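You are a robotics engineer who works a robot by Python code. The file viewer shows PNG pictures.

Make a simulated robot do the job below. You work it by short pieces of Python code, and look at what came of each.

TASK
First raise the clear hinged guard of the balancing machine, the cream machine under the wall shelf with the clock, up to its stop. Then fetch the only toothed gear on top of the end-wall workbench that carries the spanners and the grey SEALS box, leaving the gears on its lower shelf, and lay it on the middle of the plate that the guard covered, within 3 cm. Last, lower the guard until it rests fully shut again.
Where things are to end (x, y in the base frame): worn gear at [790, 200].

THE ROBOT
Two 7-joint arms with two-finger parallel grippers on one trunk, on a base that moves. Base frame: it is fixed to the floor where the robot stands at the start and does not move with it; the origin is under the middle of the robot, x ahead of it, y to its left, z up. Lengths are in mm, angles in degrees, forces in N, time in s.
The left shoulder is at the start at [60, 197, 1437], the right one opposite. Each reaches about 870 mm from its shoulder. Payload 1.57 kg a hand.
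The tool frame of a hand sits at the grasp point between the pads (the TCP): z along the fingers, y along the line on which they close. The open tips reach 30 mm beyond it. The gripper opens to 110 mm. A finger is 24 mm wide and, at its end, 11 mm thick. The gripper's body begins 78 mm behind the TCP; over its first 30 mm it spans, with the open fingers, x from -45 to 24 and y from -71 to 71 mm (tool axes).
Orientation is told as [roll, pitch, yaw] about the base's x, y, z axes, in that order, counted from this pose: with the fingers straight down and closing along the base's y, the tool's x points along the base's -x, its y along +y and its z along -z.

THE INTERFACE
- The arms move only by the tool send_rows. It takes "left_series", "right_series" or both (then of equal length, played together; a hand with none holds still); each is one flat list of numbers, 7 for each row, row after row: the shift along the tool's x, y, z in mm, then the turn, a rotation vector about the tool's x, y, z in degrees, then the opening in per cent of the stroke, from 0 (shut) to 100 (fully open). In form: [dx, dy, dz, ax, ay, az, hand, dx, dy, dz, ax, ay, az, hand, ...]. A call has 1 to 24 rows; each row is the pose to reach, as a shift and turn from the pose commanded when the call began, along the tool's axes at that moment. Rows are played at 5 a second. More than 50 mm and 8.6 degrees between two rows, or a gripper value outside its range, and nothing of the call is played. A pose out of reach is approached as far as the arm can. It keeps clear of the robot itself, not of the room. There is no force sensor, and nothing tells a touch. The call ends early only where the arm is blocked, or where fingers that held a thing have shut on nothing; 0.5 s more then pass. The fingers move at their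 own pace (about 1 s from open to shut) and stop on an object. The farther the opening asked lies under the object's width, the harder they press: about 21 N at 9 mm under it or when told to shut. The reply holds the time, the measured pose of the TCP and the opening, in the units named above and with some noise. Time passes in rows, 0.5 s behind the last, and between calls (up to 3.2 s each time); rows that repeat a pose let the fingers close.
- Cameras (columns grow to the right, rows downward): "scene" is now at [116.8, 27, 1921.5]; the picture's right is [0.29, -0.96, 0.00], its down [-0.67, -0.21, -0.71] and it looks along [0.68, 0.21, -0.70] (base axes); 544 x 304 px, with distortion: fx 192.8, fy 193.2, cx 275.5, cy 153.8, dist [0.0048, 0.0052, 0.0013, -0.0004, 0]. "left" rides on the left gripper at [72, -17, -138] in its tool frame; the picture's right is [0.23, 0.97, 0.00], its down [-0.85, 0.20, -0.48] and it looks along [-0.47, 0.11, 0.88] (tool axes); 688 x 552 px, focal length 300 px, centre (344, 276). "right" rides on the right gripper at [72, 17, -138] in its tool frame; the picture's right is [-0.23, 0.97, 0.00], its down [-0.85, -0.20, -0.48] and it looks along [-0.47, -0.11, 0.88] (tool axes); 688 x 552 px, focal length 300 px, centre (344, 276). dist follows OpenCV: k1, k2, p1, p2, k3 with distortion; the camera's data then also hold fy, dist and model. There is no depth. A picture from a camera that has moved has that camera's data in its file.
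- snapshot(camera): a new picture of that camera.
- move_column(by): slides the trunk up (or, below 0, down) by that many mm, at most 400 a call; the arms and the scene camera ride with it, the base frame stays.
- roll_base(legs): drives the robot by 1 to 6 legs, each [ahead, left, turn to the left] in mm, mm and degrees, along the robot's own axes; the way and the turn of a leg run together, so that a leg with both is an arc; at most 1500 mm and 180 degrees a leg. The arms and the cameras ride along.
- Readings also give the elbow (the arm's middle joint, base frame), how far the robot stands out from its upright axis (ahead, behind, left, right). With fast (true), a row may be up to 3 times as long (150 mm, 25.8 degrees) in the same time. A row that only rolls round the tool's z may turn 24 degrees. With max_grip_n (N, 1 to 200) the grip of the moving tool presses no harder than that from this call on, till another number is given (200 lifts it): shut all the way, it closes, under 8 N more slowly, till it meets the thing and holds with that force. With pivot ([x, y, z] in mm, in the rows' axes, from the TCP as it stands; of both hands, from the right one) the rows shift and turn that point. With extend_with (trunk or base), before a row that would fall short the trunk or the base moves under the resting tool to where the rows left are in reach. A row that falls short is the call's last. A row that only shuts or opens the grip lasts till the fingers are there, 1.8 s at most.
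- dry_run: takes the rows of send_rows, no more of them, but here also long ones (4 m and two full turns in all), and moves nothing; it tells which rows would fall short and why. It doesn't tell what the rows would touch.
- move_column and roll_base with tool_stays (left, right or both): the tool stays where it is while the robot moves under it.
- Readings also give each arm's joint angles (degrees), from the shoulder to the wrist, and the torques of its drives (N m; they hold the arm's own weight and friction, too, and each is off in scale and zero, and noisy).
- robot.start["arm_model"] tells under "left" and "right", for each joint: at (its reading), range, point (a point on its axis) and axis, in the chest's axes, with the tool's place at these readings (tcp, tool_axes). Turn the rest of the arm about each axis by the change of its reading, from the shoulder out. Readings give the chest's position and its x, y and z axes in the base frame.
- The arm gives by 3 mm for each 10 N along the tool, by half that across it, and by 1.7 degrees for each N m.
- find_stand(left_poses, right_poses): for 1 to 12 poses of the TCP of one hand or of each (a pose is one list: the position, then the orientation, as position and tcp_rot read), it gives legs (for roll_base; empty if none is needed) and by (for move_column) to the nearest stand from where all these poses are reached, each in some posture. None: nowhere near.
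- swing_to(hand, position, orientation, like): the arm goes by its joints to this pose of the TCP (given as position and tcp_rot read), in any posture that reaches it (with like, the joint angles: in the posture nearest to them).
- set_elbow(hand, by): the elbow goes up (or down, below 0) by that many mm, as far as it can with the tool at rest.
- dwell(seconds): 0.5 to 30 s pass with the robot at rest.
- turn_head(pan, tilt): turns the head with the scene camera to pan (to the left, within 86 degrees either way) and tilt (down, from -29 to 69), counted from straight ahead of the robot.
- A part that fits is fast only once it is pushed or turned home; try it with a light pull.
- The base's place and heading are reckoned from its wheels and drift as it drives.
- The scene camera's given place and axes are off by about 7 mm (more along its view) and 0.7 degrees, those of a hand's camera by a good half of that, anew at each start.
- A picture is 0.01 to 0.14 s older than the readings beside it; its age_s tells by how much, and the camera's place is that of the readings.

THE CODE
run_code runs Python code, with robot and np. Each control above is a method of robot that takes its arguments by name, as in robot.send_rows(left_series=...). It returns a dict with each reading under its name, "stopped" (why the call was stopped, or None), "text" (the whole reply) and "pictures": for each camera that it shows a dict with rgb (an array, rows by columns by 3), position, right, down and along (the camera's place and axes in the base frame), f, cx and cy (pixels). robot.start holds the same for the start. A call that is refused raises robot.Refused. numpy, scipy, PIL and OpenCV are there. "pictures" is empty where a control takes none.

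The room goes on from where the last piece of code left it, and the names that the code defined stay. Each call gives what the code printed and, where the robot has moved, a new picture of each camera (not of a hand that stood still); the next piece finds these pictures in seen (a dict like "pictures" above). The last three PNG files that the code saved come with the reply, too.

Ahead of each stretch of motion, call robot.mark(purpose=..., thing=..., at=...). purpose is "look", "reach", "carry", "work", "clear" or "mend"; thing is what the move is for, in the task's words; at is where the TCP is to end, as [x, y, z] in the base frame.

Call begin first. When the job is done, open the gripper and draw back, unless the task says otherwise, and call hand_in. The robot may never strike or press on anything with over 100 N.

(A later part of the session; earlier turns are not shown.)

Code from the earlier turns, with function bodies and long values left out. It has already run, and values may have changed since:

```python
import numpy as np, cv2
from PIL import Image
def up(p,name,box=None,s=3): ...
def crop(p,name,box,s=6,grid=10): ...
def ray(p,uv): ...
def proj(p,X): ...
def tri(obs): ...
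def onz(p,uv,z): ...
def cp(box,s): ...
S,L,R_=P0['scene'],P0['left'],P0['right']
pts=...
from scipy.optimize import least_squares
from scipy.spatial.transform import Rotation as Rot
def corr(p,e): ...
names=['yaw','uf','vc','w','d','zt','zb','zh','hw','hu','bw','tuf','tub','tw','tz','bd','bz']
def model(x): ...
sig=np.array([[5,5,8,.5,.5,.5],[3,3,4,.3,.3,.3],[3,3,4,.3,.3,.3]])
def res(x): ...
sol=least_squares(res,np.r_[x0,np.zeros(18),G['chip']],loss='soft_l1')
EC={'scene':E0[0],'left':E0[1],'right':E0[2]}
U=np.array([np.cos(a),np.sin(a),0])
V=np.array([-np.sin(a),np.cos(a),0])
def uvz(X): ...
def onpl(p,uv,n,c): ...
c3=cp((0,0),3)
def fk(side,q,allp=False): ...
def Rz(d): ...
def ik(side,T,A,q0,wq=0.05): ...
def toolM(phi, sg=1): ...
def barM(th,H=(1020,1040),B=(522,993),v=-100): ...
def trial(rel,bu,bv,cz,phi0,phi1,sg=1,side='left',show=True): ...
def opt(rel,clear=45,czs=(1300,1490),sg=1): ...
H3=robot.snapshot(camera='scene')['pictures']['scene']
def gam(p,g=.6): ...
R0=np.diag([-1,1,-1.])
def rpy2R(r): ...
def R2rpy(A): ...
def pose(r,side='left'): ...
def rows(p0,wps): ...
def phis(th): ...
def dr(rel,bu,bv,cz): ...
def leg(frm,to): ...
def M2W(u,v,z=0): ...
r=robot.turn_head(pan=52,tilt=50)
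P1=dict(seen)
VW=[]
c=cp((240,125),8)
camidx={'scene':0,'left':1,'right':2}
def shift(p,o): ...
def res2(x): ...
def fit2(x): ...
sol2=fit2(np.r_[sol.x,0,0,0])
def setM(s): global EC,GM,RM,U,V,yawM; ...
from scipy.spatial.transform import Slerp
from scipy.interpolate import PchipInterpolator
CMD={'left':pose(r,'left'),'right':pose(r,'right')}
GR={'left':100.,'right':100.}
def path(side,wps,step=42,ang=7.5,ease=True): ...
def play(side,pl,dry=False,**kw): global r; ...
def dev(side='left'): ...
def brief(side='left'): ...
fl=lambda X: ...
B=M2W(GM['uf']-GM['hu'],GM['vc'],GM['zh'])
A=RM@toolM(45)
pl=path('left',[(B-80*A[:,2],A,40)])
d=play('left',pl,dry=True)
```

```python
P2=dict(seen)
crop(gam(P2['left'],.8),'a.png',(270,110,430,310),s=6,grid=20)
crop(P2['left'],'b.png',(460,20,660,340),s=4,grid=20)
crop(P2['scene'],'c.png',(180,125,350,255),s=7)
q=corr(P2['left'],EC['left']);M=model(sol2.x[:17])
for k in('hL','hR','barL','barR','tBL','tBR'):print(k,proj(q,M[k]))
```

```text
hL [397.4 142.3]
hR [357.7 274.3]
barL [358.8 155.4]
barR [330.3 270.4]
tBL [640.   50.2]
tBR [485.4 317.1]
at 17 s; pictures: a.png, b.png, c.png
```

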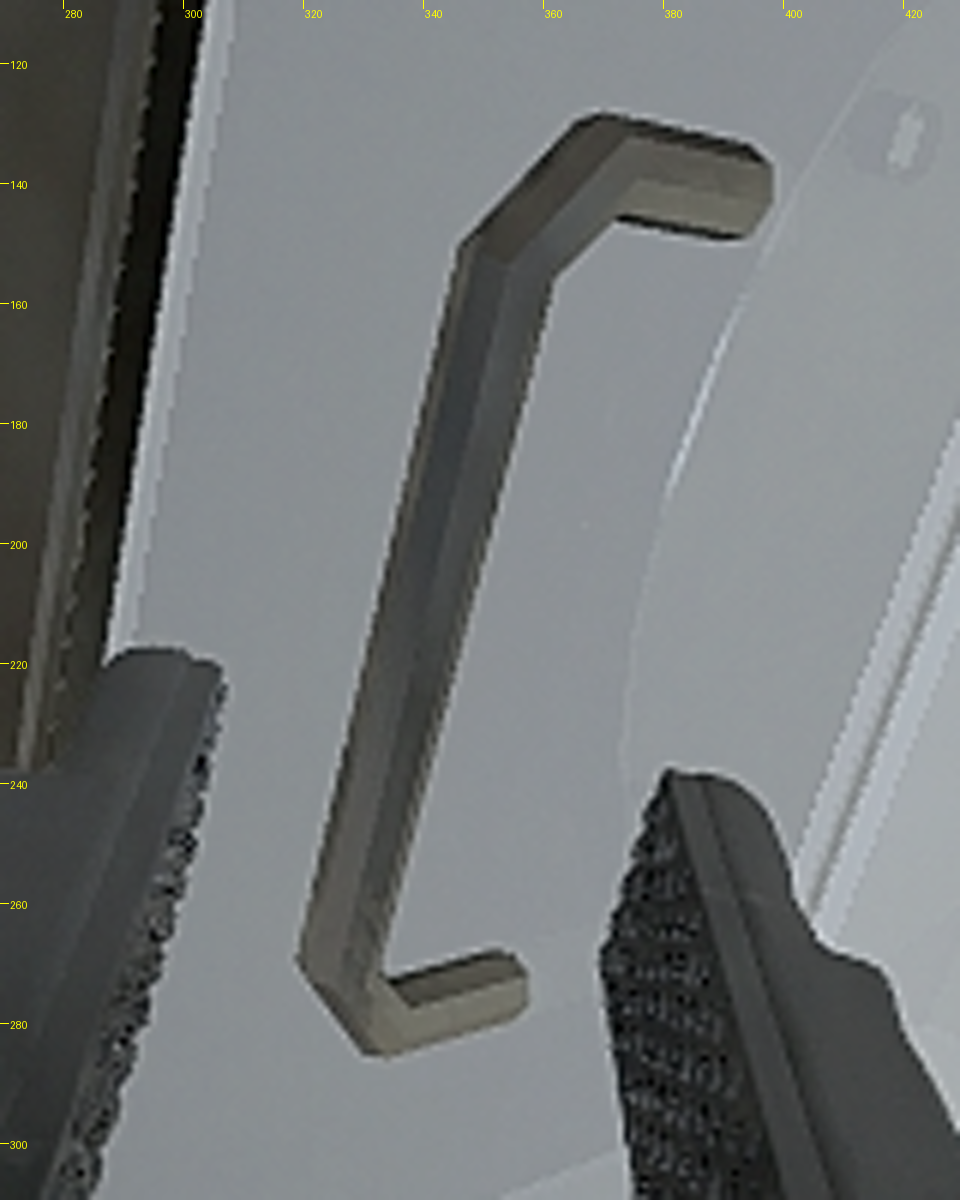

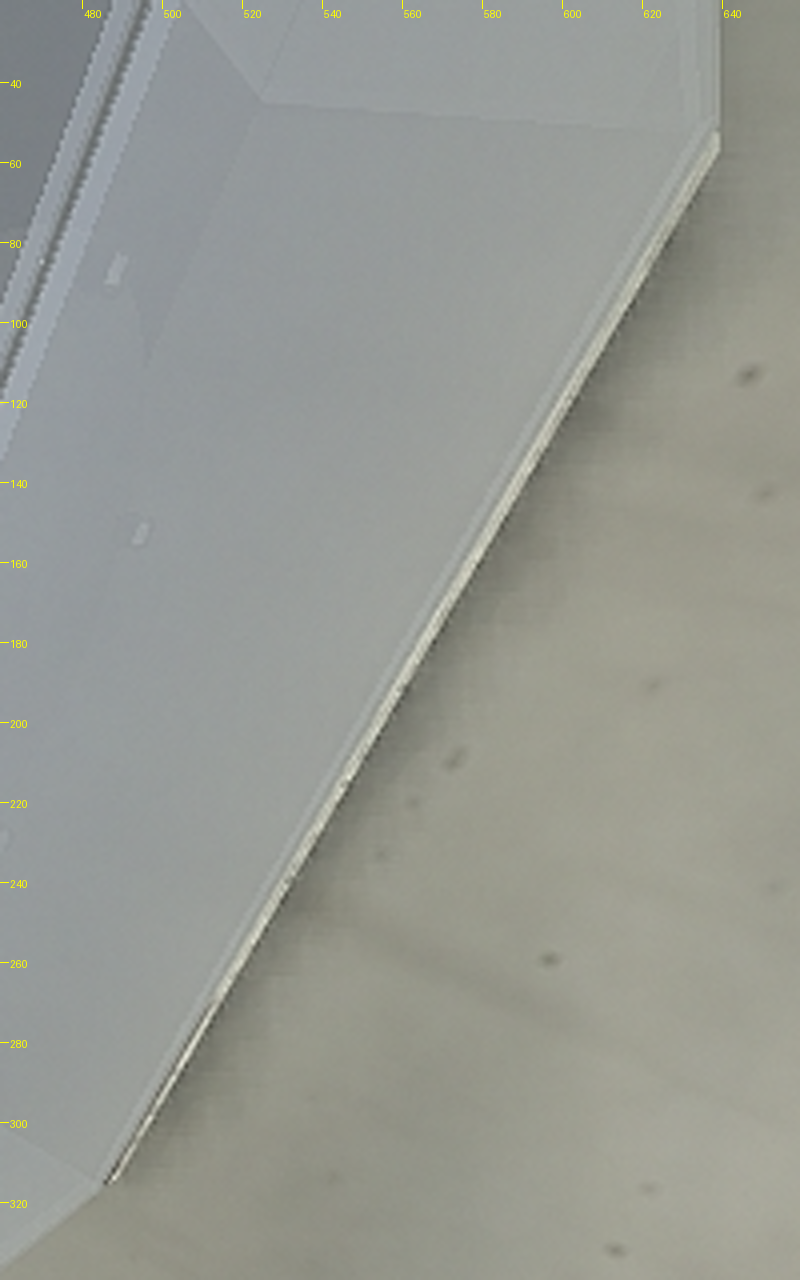

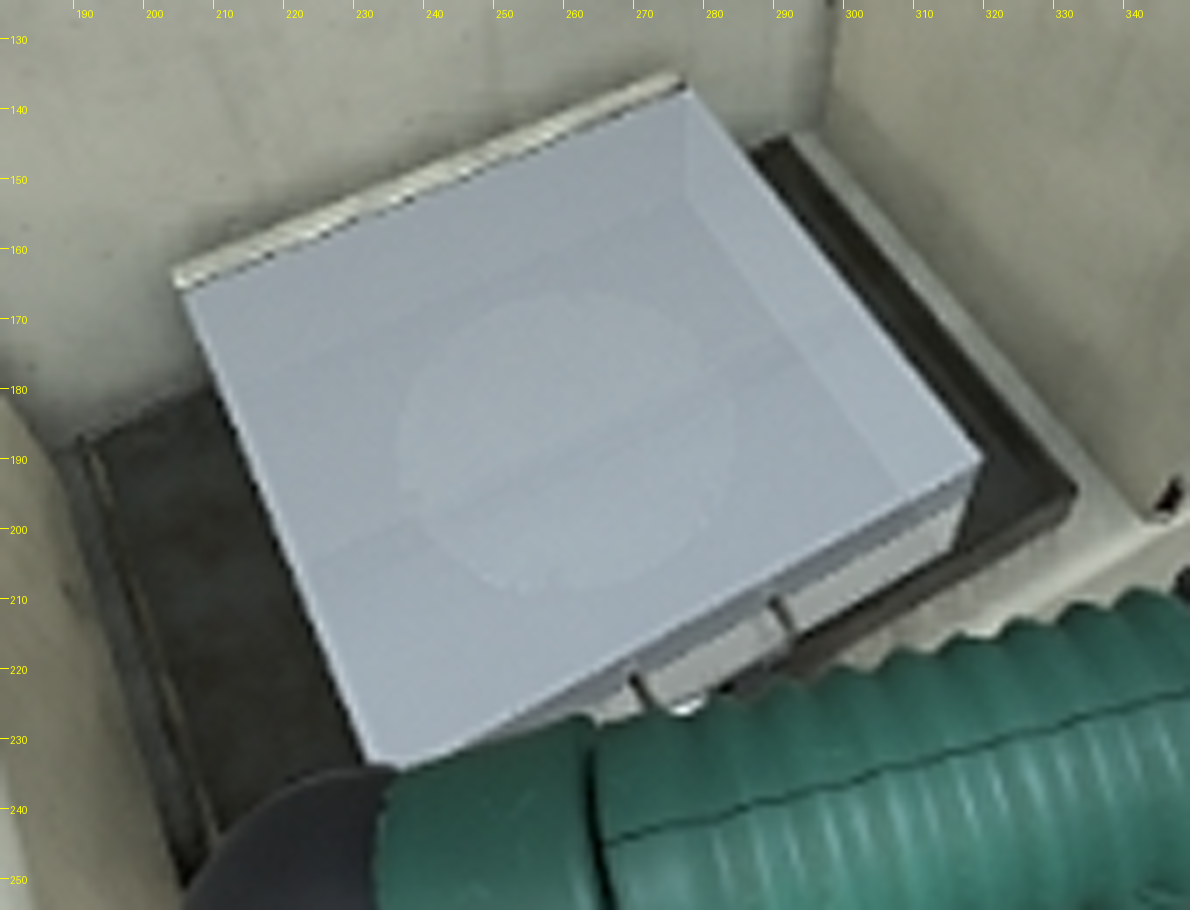

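```python
c=cp((270,110),6);c2=cp((460,20),4)
VW.append((P2['left'],'left',1,{'hL':c(738,192),'hR':c(497,985),'barL':c(508,260),'barR':c(341,968),'tBL':c2(719,127),'tBR':c2(108,1184),'hingeBL':c2(720,152)}))
c=cp((180,125),7)
VW.append((P2['scene'],'scene',1,{'tFR':c(984,457),'bFR':c(953,549),'tBR':c(690,88),'tBL':c(181,293),'hingeBL':c(170,268),'hingeBR':c(672,67),'hL':c(634,678),'hR':c(774,602),'trFR':c(1079,490),'trBR':c(786,134),'trBL':c(80,436)}))
sol2=fit2(sol2.x);setM(sol2)
HG=[GM['uf']+GM['d'],GM['zt']-3];BG=[GM['uf']-GM['hu'],GM['zh']];print(HG,BG)
def gpose(th,off=8,phi=None):
    A=toolM(phis(th) if phi is None else phi);return RM@(barM(th,HG,BG,GM['vc'])-off*A[:,2]),RM@A
print('bar in tool',CMD['left'][1].T@(M2W(BG[0],GM['vc'],BG[1])-CMD['left'][0]))
# finger tips as a check of the camera
q=corr(P2['left'],EC['left']);T,A=pose(r)
for y in(-21.75,21.75):print(proj(q,T+A@[12,y,30]),proj(q,T+A@[-12,y,30]),proj(P2['left'],T+A@[12,y,30]))
play('left',[(*gpose(th),0) for th in range(0,101,5)],dry=True)
```

```text
{'yaw': (21.5, 0.2), 'uf': (564.1, 1.5), 'vc': (-103.1, 2.2), 'w': (248.3, 0.7), 'd': (459.5, 1.5), 'zt': (1031.4, 2.1), 'zb': (871.0, 2.9), 'zh': (980.7, 2.1), 'hw': (60.2, 0.4), 'hu': (40.2, 0.7), 'bw': (47.9, 0.6), 'tuf': (555.4, 1.9), 'tub': (1047.3, 3.7), 'tw': (385.0, 1.9), 'tz': (864.6, 4.6), 'bd': (28.2, 1.4), 'bz': (1031.9, 2.1)}
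[[ 3.06 -4.07  3.45 -0.63  0.28  0.3 ]
 [ 0.62  0.86 -3.29 -0.38  0.06 -0.37]
 [-0.4  -3.6   9.86  0.09 -0.05  0.1 ]] [-0.38 -3.79  0.62] rms 0.7247544489863487 3.836991239037843
[np.float64(1023.5544249313159), np.float64(1028.360900431312)] [np.float64(523.8269537873219), np.float64(980.6610291075738)]
bar in tool [-1.2 -2.8 83.7]
[312.2 215.8] [305.2 251.9] [312.6 218.5]
[382.7 232.1] [371.8 266.4] [384.5 234.6]
21 every row is in reach
at 17 s; pictures: scene
```

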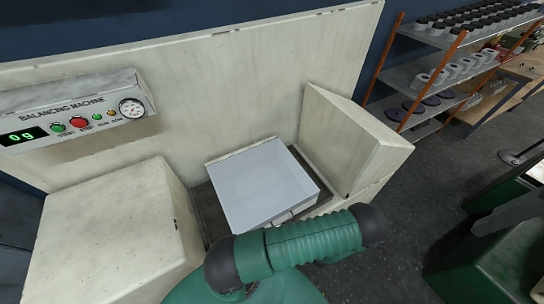

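```python
OFF=10
T,A=gpose(0,OFF)
pl=path('left',[(T-35*A[:,2],A,25),(T,A,25)],step=25)+[(T,A,25),(T,A,0)]
play('left',pl);brief()
if 7<r['left_opening']<15:
    robot.mark(purpose='work',thing='clear hinged guard',at=fl(gpose(85,OFF)[0]))
    play('left',[(*gpose(th,OFF),0) for th in (1,3,6,9,12,15,18,21,23,24)]);brief();TH=24
```

```text
t 18.8 pos [519.1, 93.8, 988.6] uvz [ 517.3 -103.3  988.6] open 11.8 dev [-0.2  1.  -0.2] [-0.  -0.1 -0.2] 
 q [-21.0, 87.1, -6.7, 109.7, -98.8, 38.0, 115.4] tau [-0.34, -10.87, -0.17, 1.62, -0.02, 0.19, -0.16] chest [75.7, 228.1, 1485.4]
t 21.3 pos [539.7, 102.7, 1198.8] uvz [ 539.7 -102.6 1198.8] open 11.9 dev [ 0.5 -0.3 -3.3] [ 0.5  0.  -0.2] 
 q [-16.4, 39.6, -16.8, 140.7, -96.3, 24.0, 90.7] tau [0.98, -12.23, -4.61, -1.48, -0.45, 3.26, -0.3] chest [76.2, 227.7, 1486.1]
at 21 s; pictures: scene, left
```

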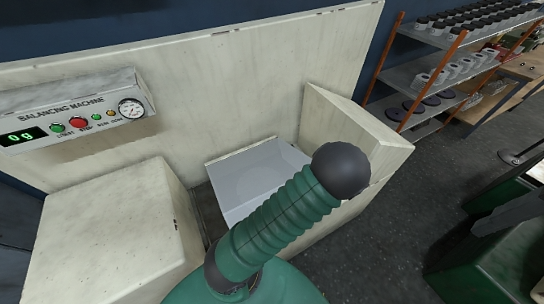

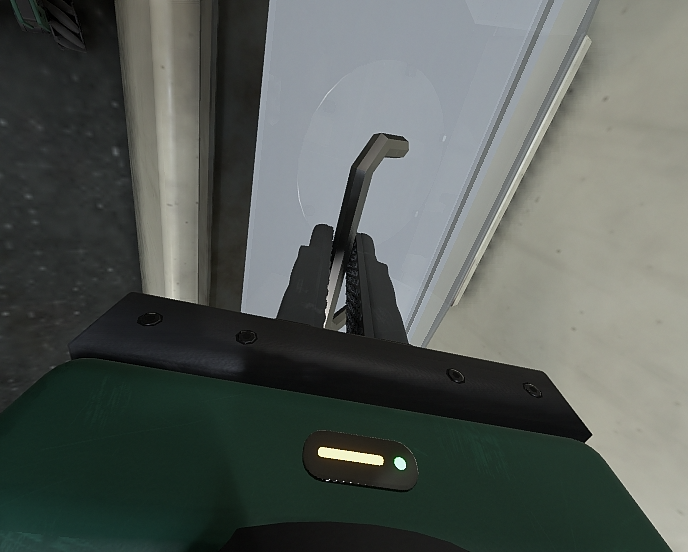

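```python
P3=dict(seen);r3=r
def gfeat(th,H):
    t=np.radians(th);o={}
    for k,X in model(sol2.x[:17]).items():
        m=uvz(X);du,dz=m[0]-H[0],m[2]-H[1]
        o[k]=X if k[:2] in('tr','hi') else M2W(H[0]+du*np.cos(t)+dz*np.sin(t),m[1],H[1]-du*np.sin(t)+dz*np.cos(t))
    return o
q=corr(P3['left'],EC['left'])
c=cp((320,110),8)
for k,X in gfeat(24,HG).items():
    if k in('hL','barL','hR','hingeBL'):print(k,(proj(q,X)-[320,110]+.5)*8)
crop(gam(P3['left'],.8),'a.png',(320,110,430,250),s=8,grid=20);
```

```text
hL [663.5 309. ]
hR [ 255.8 1622.8]
barL [370.3 494.1]
hingeBL [2180.3 -551.1]
at 21 s; pictures: a.png
```

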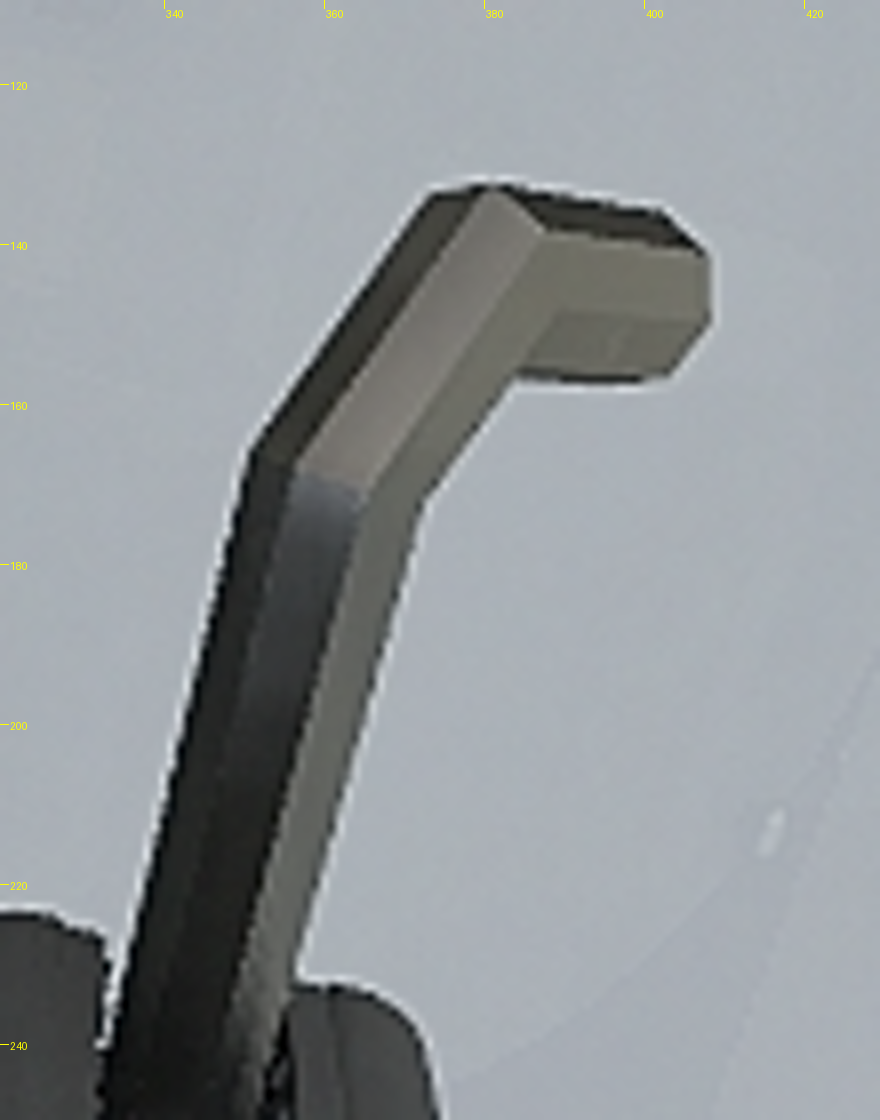

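```python
def lag(th):
    T,A=pose(r);Tc,Ac=CMD['left'];t=RM@(barM(th+.5,HG,BG)-barM(th-.5,HG,BG));t/=np.linalg.norm(t);n=np.cross(t,V)
    return round(float((Tc-T)@t),1),round(float((T-Tc)@n),1)
play('left',[(*gpose(th,np.interp(th,[24,45],[10,13])),0) for th in (26,29.5,33,37,41,45,49,53,56,58)]);OFF=13;TH=58;brief();print(lag(TH))
```

```text
t 23.6 pos [692.7, 164.6, 1442.3] uvz [ 704.8 -101.2 1442.3] open 11.9 dev [ 1.9 -4.  -7.1] [ 0.5  0.4 -0.2] 
 q [12.8, 5.7, -20.7, 117.6, -30.6, 40.6, -21.4] tau [1.46, -9.76, -2.42, -11.66, -2.45, -1.3, -0.25] chest [73.9, 226.2, 1486.3]
(3.0, 7.6)
at 24 s; pictures: scene, left
```

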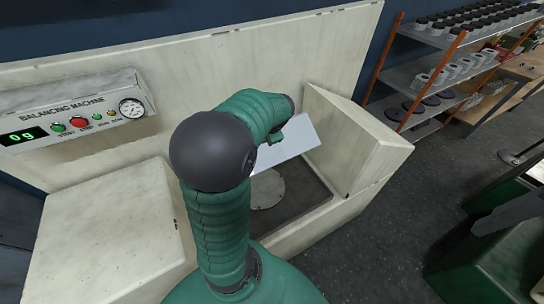

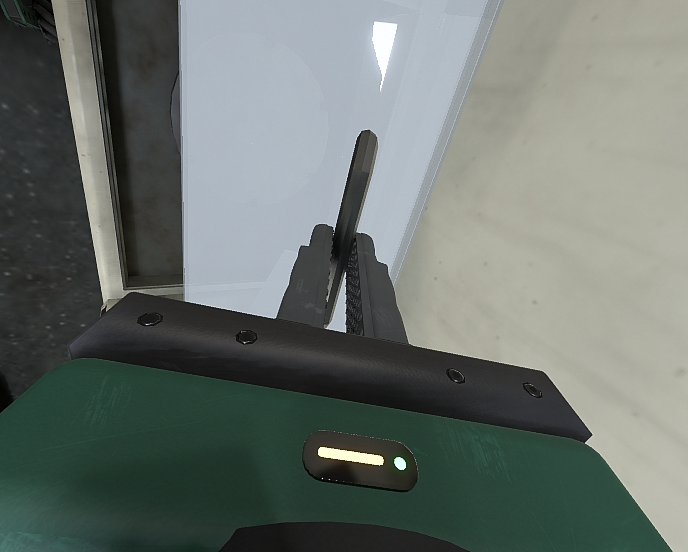

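```python
P4=dict(seen);r4=r
P4['right']=robot.snapshot(camera='right')['pictures']['right']
q=corr(P4['left'],EC['left'])
for k,X in gfeat(57.6,HG).items():
    if k in('hL','barL'):print(k,(proj(q,X)-[320,110]+.5)*8)
crop(gam(P4['left'],.6),'a.png',(320,110,430,250),s=8,grid=20)
up(P4['right'],'b.png',s=2)
crop(P4['scene'],'c.png',(235,95,345,225),s=8)
q=corr(P4['scene'],EC['scene'])
for k,X in gfeat(57.6,HG).items():
    if k in('tFR','bFR','trFR'):print(k,(proj(q,X)-[235,95]+.5)*8,(proj(corr(P4['right'],EC['right']),X)+.5)*2)
def jac(side,r):
    T,A,ps,ax=fk(side,r[side+'_joint angles'],True);C=np.array(r['chest axes']).T
    return np.array([np.r_[C@np.cross(a,T-p)/1000,C@a] for p,a in zip(ps,ax)]).T
```

```text
hL [404.5 259.7]
barL [369.6 509.1]
tFR [567.3 125.1] [1574.2  497.6]
bFR [688.8 383.9] [1291.   469.8]
trFR [792.5 800.2] [960.7 452.4]
at 24 s; pictures: a.png, b.png, c.png
```

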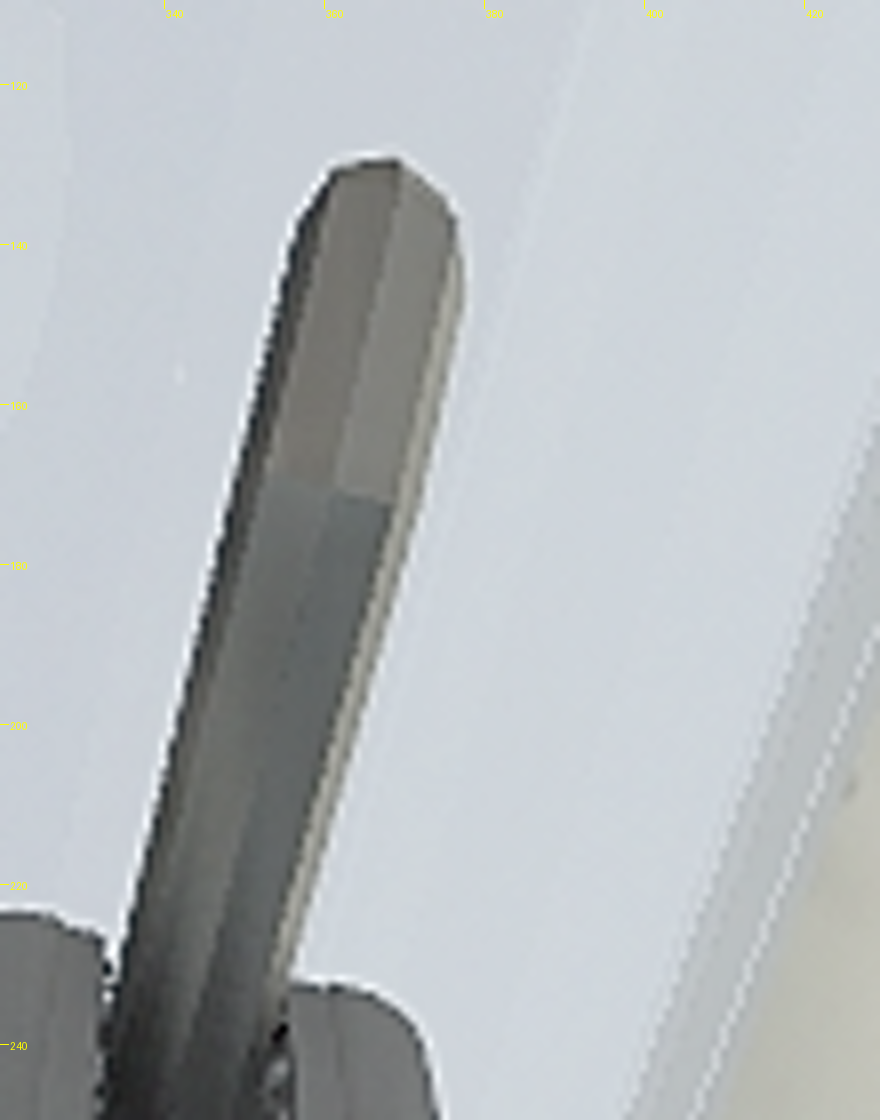

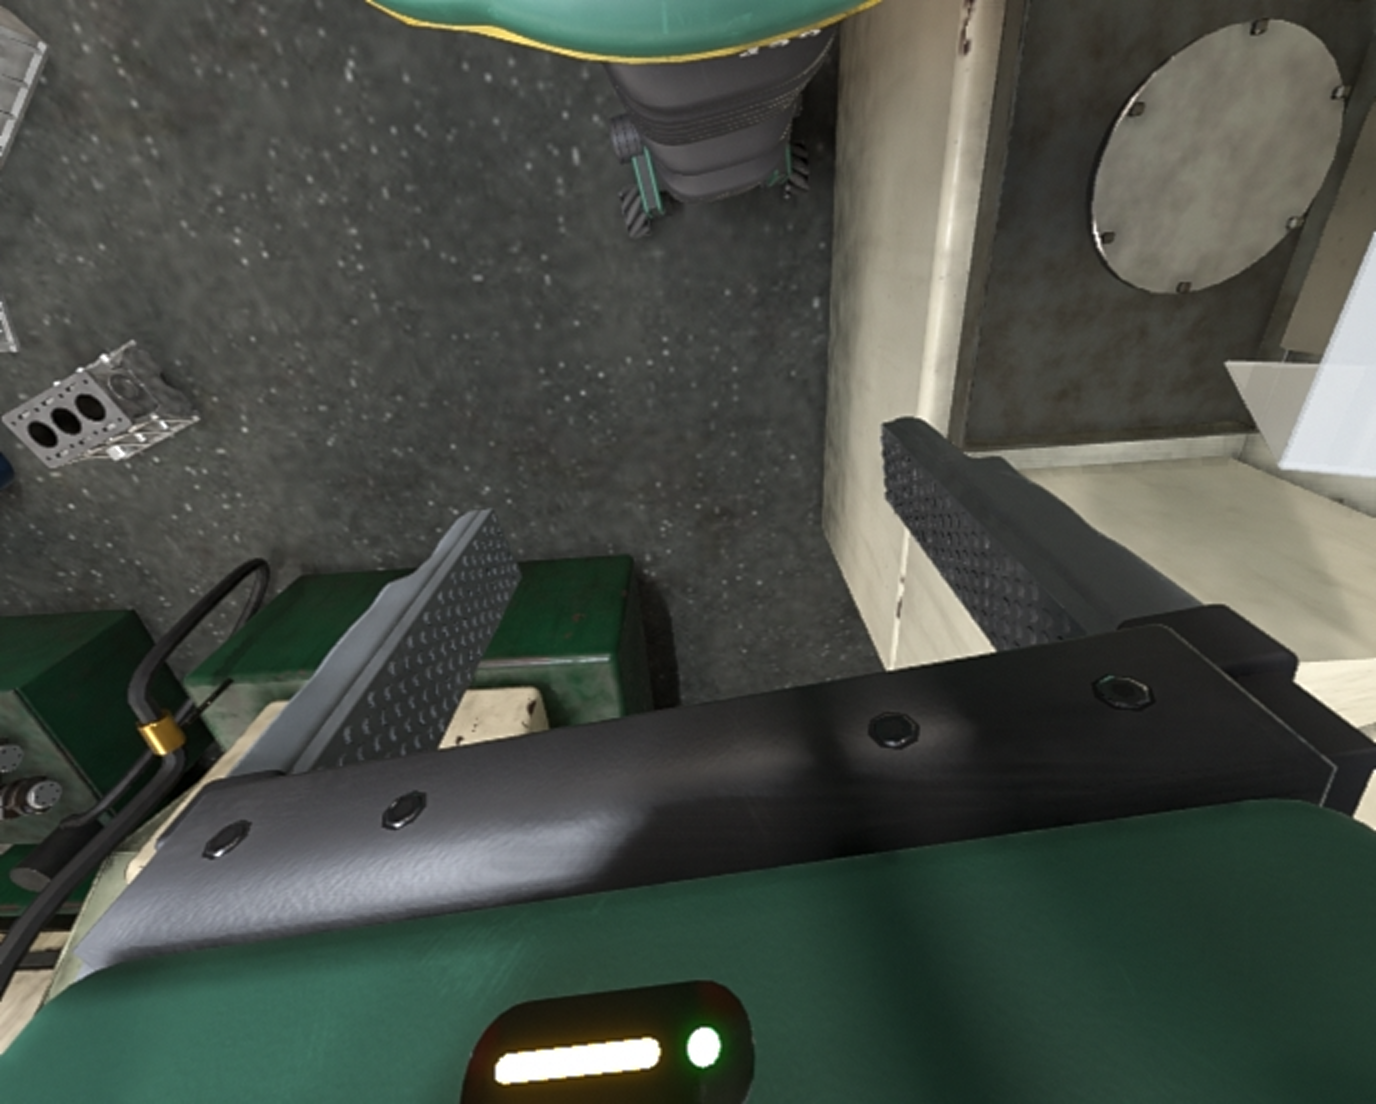

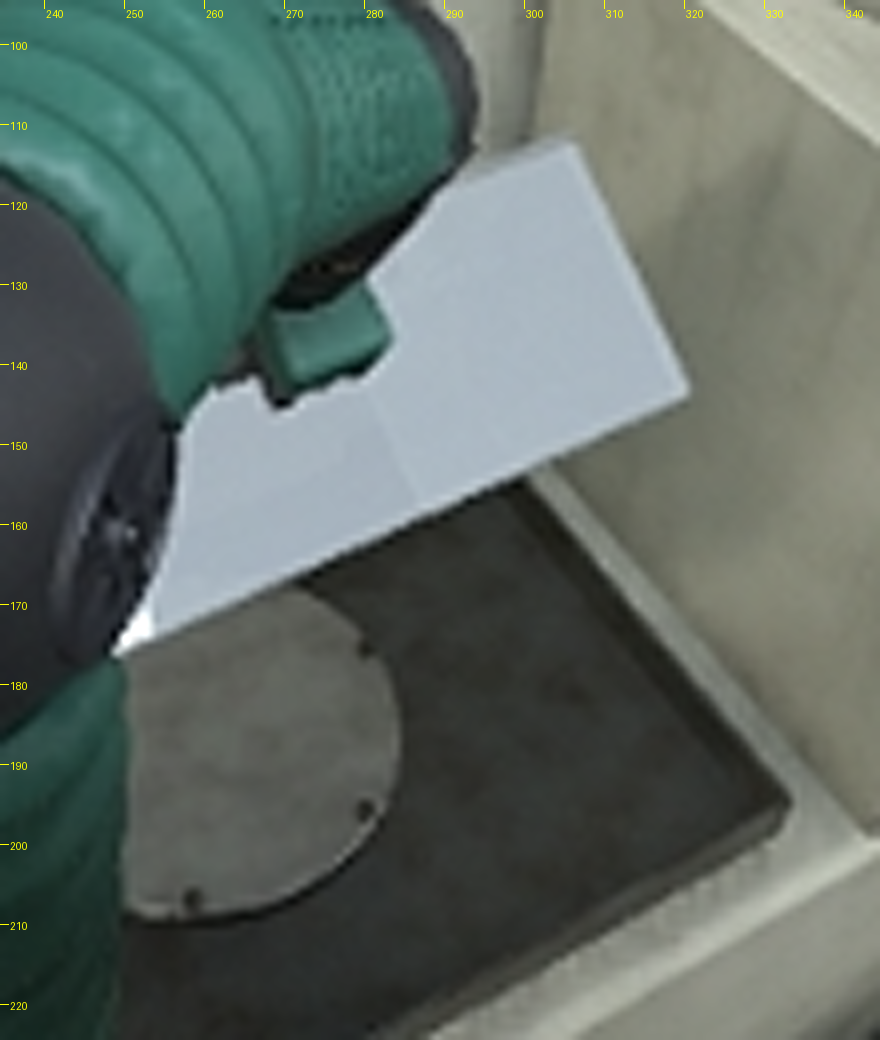

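```python
ims=[]
for P in(P2,P3,P4):
    a=P['left']['rgb']
    ims.append(np.array(crop(a,'t.png',(160,85,560,115),s=4,grid=20)))
Image.fromarray(np.vstack(ims)).save('a.png')
for P,th in((P2,0),(P3,24),(P4,57.3)):
    q=corr(P['left'],EC['left']);g=gfeat(th,HG);row=P['left']['rgb'][100].astype(float).mean(1)
    for a_,b_ in(('tFL','tFR'),('bFL','bFR')):
        p1=proj(q,.7*g[a_]+.3*g[b_]);p2=proj(q,.4*g[a_]+.6*g[b_]);x=p1[0]+(100-p1[1])*(p2[0]-p1[0])/(p2[1]-p1[1])
        i=int(round(x));print(th,a_,round(x,1),'from',i-14,row[i-14:i+15].round().astype(int))
```

```text
0 tFL 472.4 from 458 [125 164 158 157 160 147 150 119 114 138 171 166 167 166 165 168 152 155 154 151 153 153 154 152 153 154 152 153 153]
0 bFL 307.6 from 294 [ 43  41  41  61   3   8  12  12  11  13  10  10 161 146 135 135 140 116 120 120 118 119 119 119 119 120 120 119 119]
24 tFL 524.3 from 510 [170 155 161 160 160 160 160 159 159 155 155 154 154 153 153 153 153 151 150 150 151 148 148 147 148 147 145 146 146]
24 bFL 264.7 from 251 [ 33  33  34  33  35  35  35  32  20 157 168 161 159 161 159 161 153 154 152 154 154 155 154 156 153 153 153 153 153]
57.3 tFL 467.8 from 454 [163 156 156 156 157 158 158 154 181 147 151 152 149 152 151 151 151 151 152 149 149 148 147 147 145 145 146 145 144]
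57.3 bFL 188.2 from 174 [ 74  73  73  73  70  75 144 131 187 178 178 178 177 186 184 185 183 184 183 183 184 183 185 185 184 184 184 185 185]
at 24 s; pictures: t.png, a.png
```

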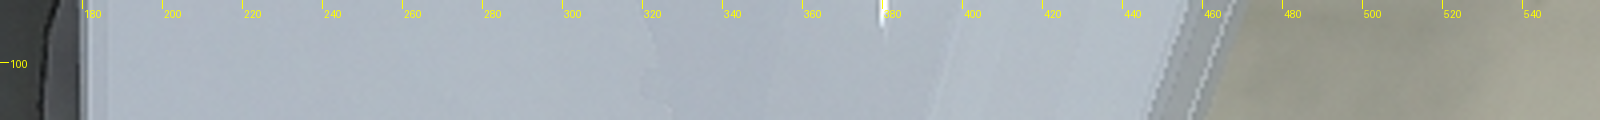

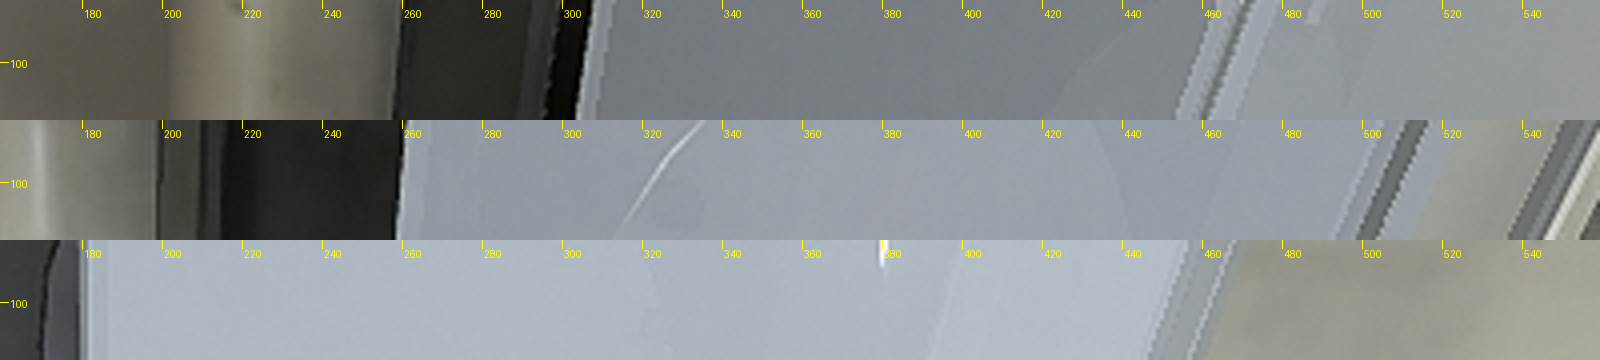

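```python
def radial(th):
    b=barM(th,HG,BG,0)-[HG[0],0,HG[1]];return RM@(b/np.linalg.norm(b))
def gp(th,ro,off=13,phi=None):
    T,A=gpose(th,off,phi);return T+ro*radial(th),A
LOG=[(58,0,*lag(58),r['left_opening'],r)]
RO=6.5;base=3.0
while TH<88:
    pl=[(*gp(TH+.8,RO),0),(*gp(TH+1.6,RO),0)];TH+=1.6
    play('left',pl);lt,lr=lag(TH)
    LOG.append((TH,RO,lt,lr,r['left_opening'],r));print(round(TH,1),round(RO,1),lt,lr,r['left_opening'],r['left_joint torques'],r['t'])
    if r['stopped'] or lt>base+2.0 or abs(r['left_opening']-11.9)>1.2:break
    base=.5*base+.5*lt if lt<base else base+.2*(lt-base)
    RO+=.6*lr+.1
brief()
```

```text
59.6 6.5 1.2 1.8 11.9 [0.66, -12.79, -1.51, -12.25, -2.11, -1.0, -0.27] 24.5
61.2 7.7 2.5 0.3 11.8 [0.71, -12.57, -0.85, -13.15, -2.24, -1.49, -0.37] 25.3
62.8 8.0 2.0 -0.1 11.9 [0.03, -14.16, -1.17, -13.47, -2.23, -1.72, -0.26] 26.0
64.4 8.0 2.4 0.9 11.9 [0.68, -13.86, -1.51, -13.96, -2.21, -1.94, -0.31] 26.7
66.0 8.6 2.3 0.8 11.8 [0.27, -14.34, -0.9, -14.32, -2.01, -2.11, -0.36] 27.6
67.6 9.2 2.4 0.6 11.8 [0.08, -14.26, -1.89, -13.75, -2.14, -2.24, -0.27] 28.4
69.2 9.7 3.3 0.1 11.8 [-0.06, -16.01, -2.45, -14.08, -2.09, -2.31, -0.26] 29.3
70.8 9.8 2.3 -0.4 11.9 [-0.13, -15.95, -1.89, -13.57, -2.01, -2.59, -0.25] 29.9
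72.4 9.7 1.7 -0.3 11.9 [-0.13, -16.73, -2.1, -13.65, -1.82, -2.56, -0.2] 30.8
74.0 9.6 2.5 -0.1 11.9 [0.56, -16.04, -2.51, -13.4, -1.87, -2.69, -0.15] 31.6
75.6 9.7 3.1 0.6 11.9 [0.29, -15.78, -2.21, -13.5, -1.77, -2.76, -0.29] 32.5
77.2 10.1 3.2 0.0 11.9 [0.57, -17.71, -2.26, -14.02, -1.58, -3.07, -0.25] 33.3
78.8 10.2 3.8 1.0 11.9 [-0.16, -17.3, -2.35, -13.68, -1.75, -3.15, -0.2] 34.1
80.4 10.9 3.9 0.7 11.9 [-0.35, -17.82, -1.82, -14.66, -1.52, -3.24, -0.27] 34.9
82.0 11.4 3.0 -1.0 11.9 [-0.03, -18.59, -2.36, -13.82, -1.45, -3.06, -0.26] 35.6
83.6 10.9 3.3 0.1 11.9 [-0.27, -18.5, -2.64, -12.8, -1.42, -3.07, -0.24] 36.3
85.2 11.1 3.7 0.7 11.9 [-0.91, -18.8, -2.57, -13.2, -1.42, -3.27, -0.27] 37.1
86.8 11.6 3.5 0.2 11.9 [-0.09, -20.35, -2.17, -14.51, -1.31, -3.62, -0.36] 37.9
88.4 11.8 8.6 -0.8 11.8 [0.78, -22.28, -3.25, -16.78, -1.88, -4.98, -0.17] 38.6
t 38.6 pos [914.5, 253.7, 1546.5] uvz [ 943.8  -99.7 1546.5] open 11.8 dev [ 3.4 -7.7 -3.9] [ 1.4  0.3 -0.2] 
 q [38.6, 33.5, -20.6, 62.5, -7.6, 51.9, -58.6] tau [0.78, -22.28, -3.25, -16.78, -1.88, -4.98, -0.17] chest [74.8, 227.4, 1484.6]
at 39 s; pictures: scene, left
```

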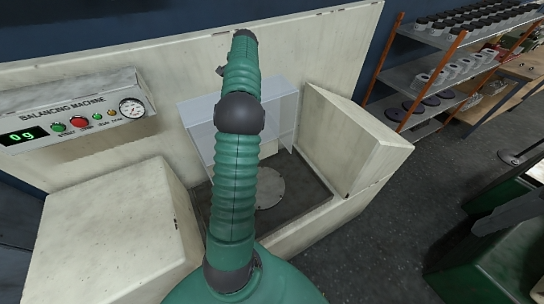

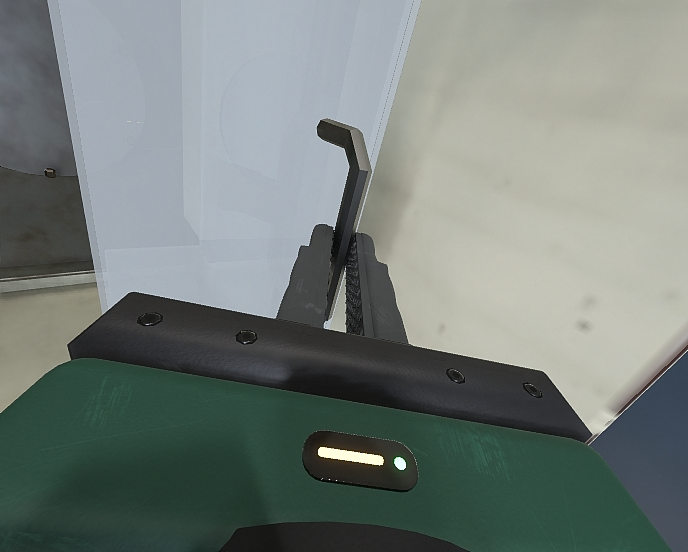

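```python
P5=dict(seen)
s_=robot.snapshot(camera='right');print(s_['text']);P5['right']=s_['pictures']['right']
crop(P5['scene'],'a.png',(165,60,345,240),s=7)
up(P5['right'],'b.png',s=2)
q=corr(P5['scene'],EC['scene'])
for th,H in((87.4,HG),(85,[HG[0],HG[1]+10])):
  for k,X in gfeat(th,H).items():
    if k in('tFR','bFR','tFL','bFL'):print(th,k,(proj(q,X)-[165,60]+.5)*7)
```

```text
taken
87.4 tFL [ 74.  306.7]
87.4 tFR [813.2  95. ]
87.4 bFL [141.4 481.9]
87.4 bFR [940.  217.8]
85 tFL [ 78.6 322.3]
85 tFR [835.  102.7]
85 bFL [153.4 514.1]
85 bFR [965.8 238.8]
at 39 s; pictures: a.png, b.png
```

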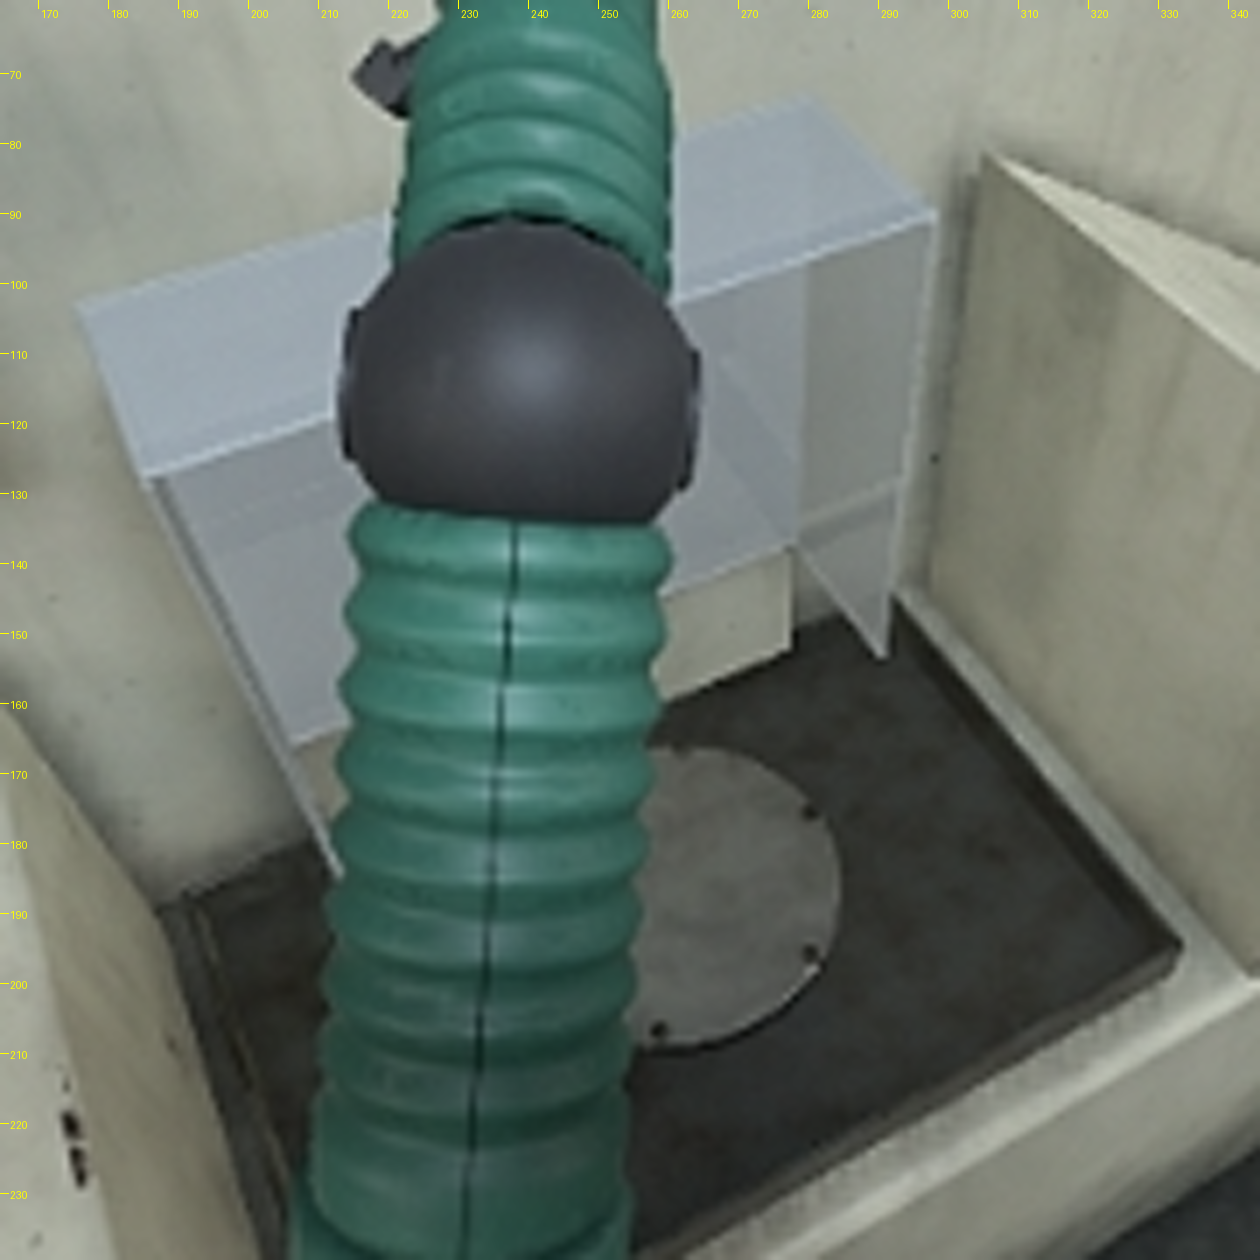

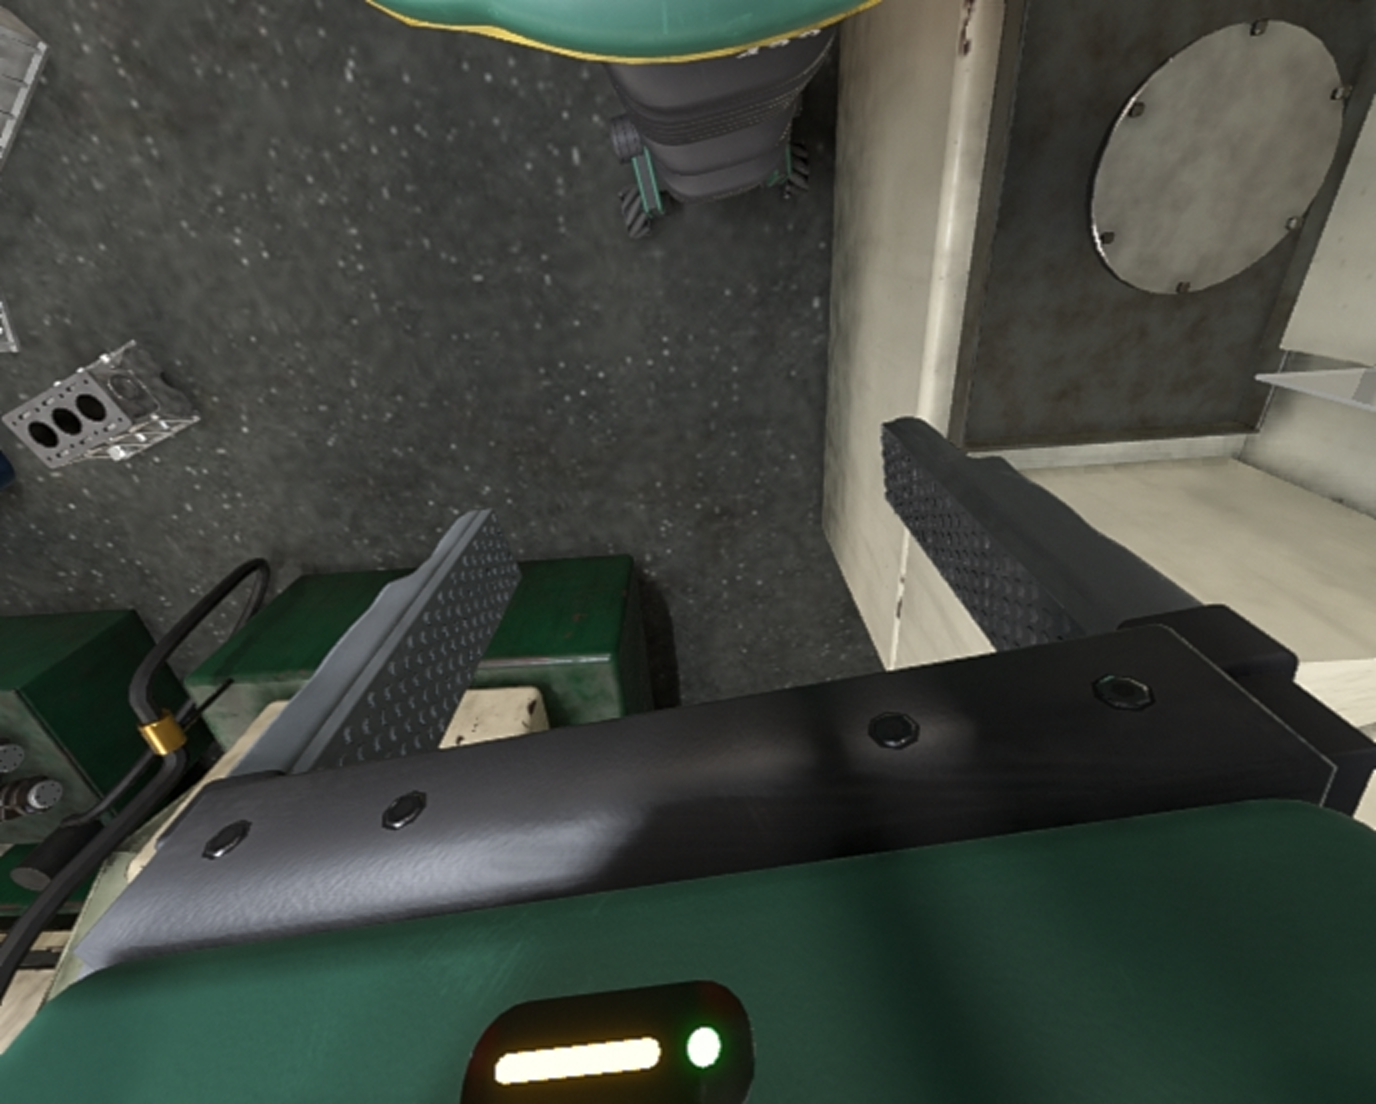

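```python
T_before=pose(r)[0]
TH+=.45;play('left',[(*gp(TH,RO),0)]);print(lag(TH),uvz(pose(r)[0]-T_before));brief()
```

```text
(12.4, -0.9) [ 0.1 -0.   0. ]
t 39.2 pos [914.6, 253.7, 1546.5] uvz [ 943.9  -99.7 1546.5] open 11.8 dev [  3.3 -10.9  -6.1] [ 2.   0.4 -0.2] 
 q [39.1, 34.2, -20.4, 61.3, -7.2, 52.6, -58.9] tau [1.54, -24.33, -4.37, -19.72, -2.26, -6.79, -0.23] chest [72.6, 227.5, 1486.3]
at 39 s; pictures: scene
```

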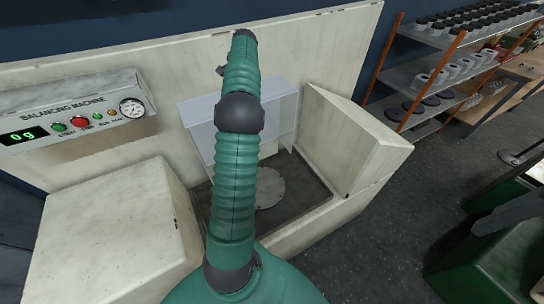

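```python
STOP=dict(T=uvz(pose(r)[0]),A=RM.T@pose(r)[1],RO=RO,TH=TH-12.4/8.8,pics=dict(P5))
def rob(r=None):
    x,y,h=(r or globals()['r'])['robot x, y, heading'];return np.array([x,y,0]),Rz(h)
o,Rb=rob();Ttr=o+Rb@[400,215,1290];Atr=Rb@R0
robot.mark(purpose='clear',thing='clear hinged guard',at=fl(Ttr))
T,A=gp(TH-1.25,RO-.8)
pl=[(T,A,0),(T,A,0),(T,A,25)]
play('left',pl);brief()
pl=path('left',[(T-45*A[:,2],A,25),(T-75*A[:,2]-50*U,A,27),(M2W(690,-110,1540),RM@toolM(66),40),(Ttr,Atr,60)])
d=play('left',pl,dry=True)
if 'every row' in d['text']:
    play('left',pl);brief()
    P6=dict(r['pictures']);crop(P6['scene'],'a.png',(165,60,345,240),s=5)
    robot.mark(purpose='look',thing='end-wall workbench',at=fl(Ttr))
    r=robot.turn_head(pan=-86,tilt=22)
    H4=robot.snapshot(camera='scene')['pictures']['scene'];up(gam(H4,.8),'b.png',s=3)
```

```text
t 41.0 pos [916.5, 251.5, 1548.2] uvz [ 944.8 -102.5 1548.2] open 27.9 dev [ 0.6  0.6 -1.4] [ 0.1 -0.2 -0. ] 
 q [37.6, 32.2, -21.0, 64.4, -8.5, 50.4, -57.8] tau [-0.96, -14.84, -1.11, -6.9, -0.56, -0.58, -0.19] chest [78.1, 229.5, 1485.5]
17 every row is in reach
t 45.6 pos [460.8, -2.9, 1290.3] uvz [ 427.6 -171.8 1290.3] open 65.9 dev [-0.5 -2.2 -0.3] [-0.2 -0.1  0.2] 
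 q [0.7, 18.2, -2.1, 127.5, 0.9, 34.2, -3.8] tau [-0.39, -8.9, 0.38, -4.75, -0.2, -0.04, -0.21] chest [76.8, 227.9, 1486.9]
Traceback (most recent call last):
  File "code26", line 14, in <module>
    P6=dict(r['pictures']);crop(P6['scene'],'a.png',(165,60,345,240),s=5)
                                ~~^^^^^^^^^
KeyError: 'scene'
at 46 s; pictures: scene, right, left
```

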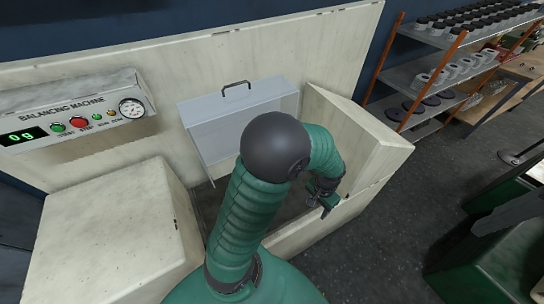

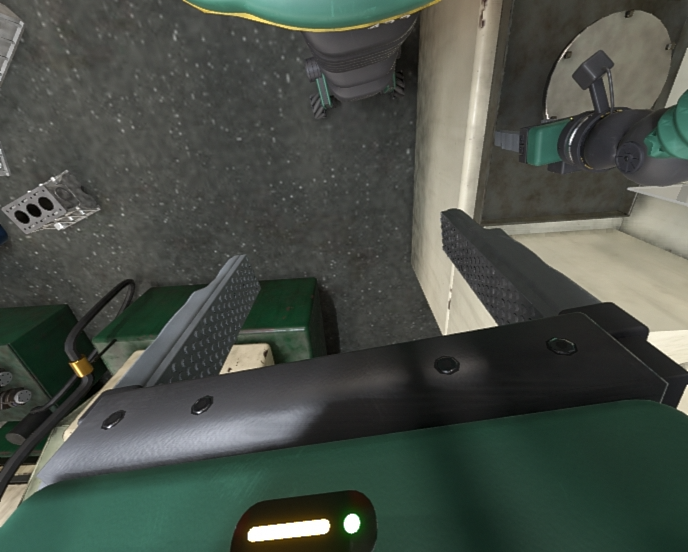

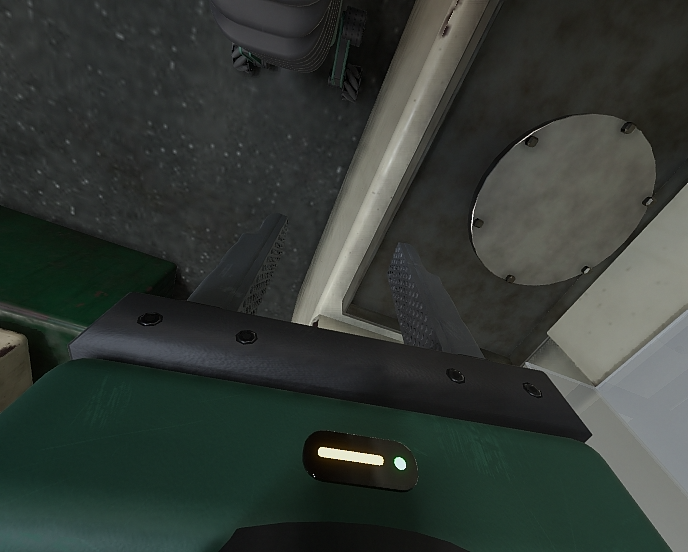

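```python
P6=dict(seen);r6=r
crop(P6['scene'],'a.png',(165,60,345,240),s=7)
robot.mark(purpose='look',thing='end-wall workbench',at=fl(Ttr))
r=robot.turn_head(pan=-86,tilt=22)
H4=robot.snapshot(camera='scene')['pictures']['scene'];up(gam(H4,.8),'b.png',s=3)
```

```text
at 48 s; pictures: scene, a.png, b.png
```

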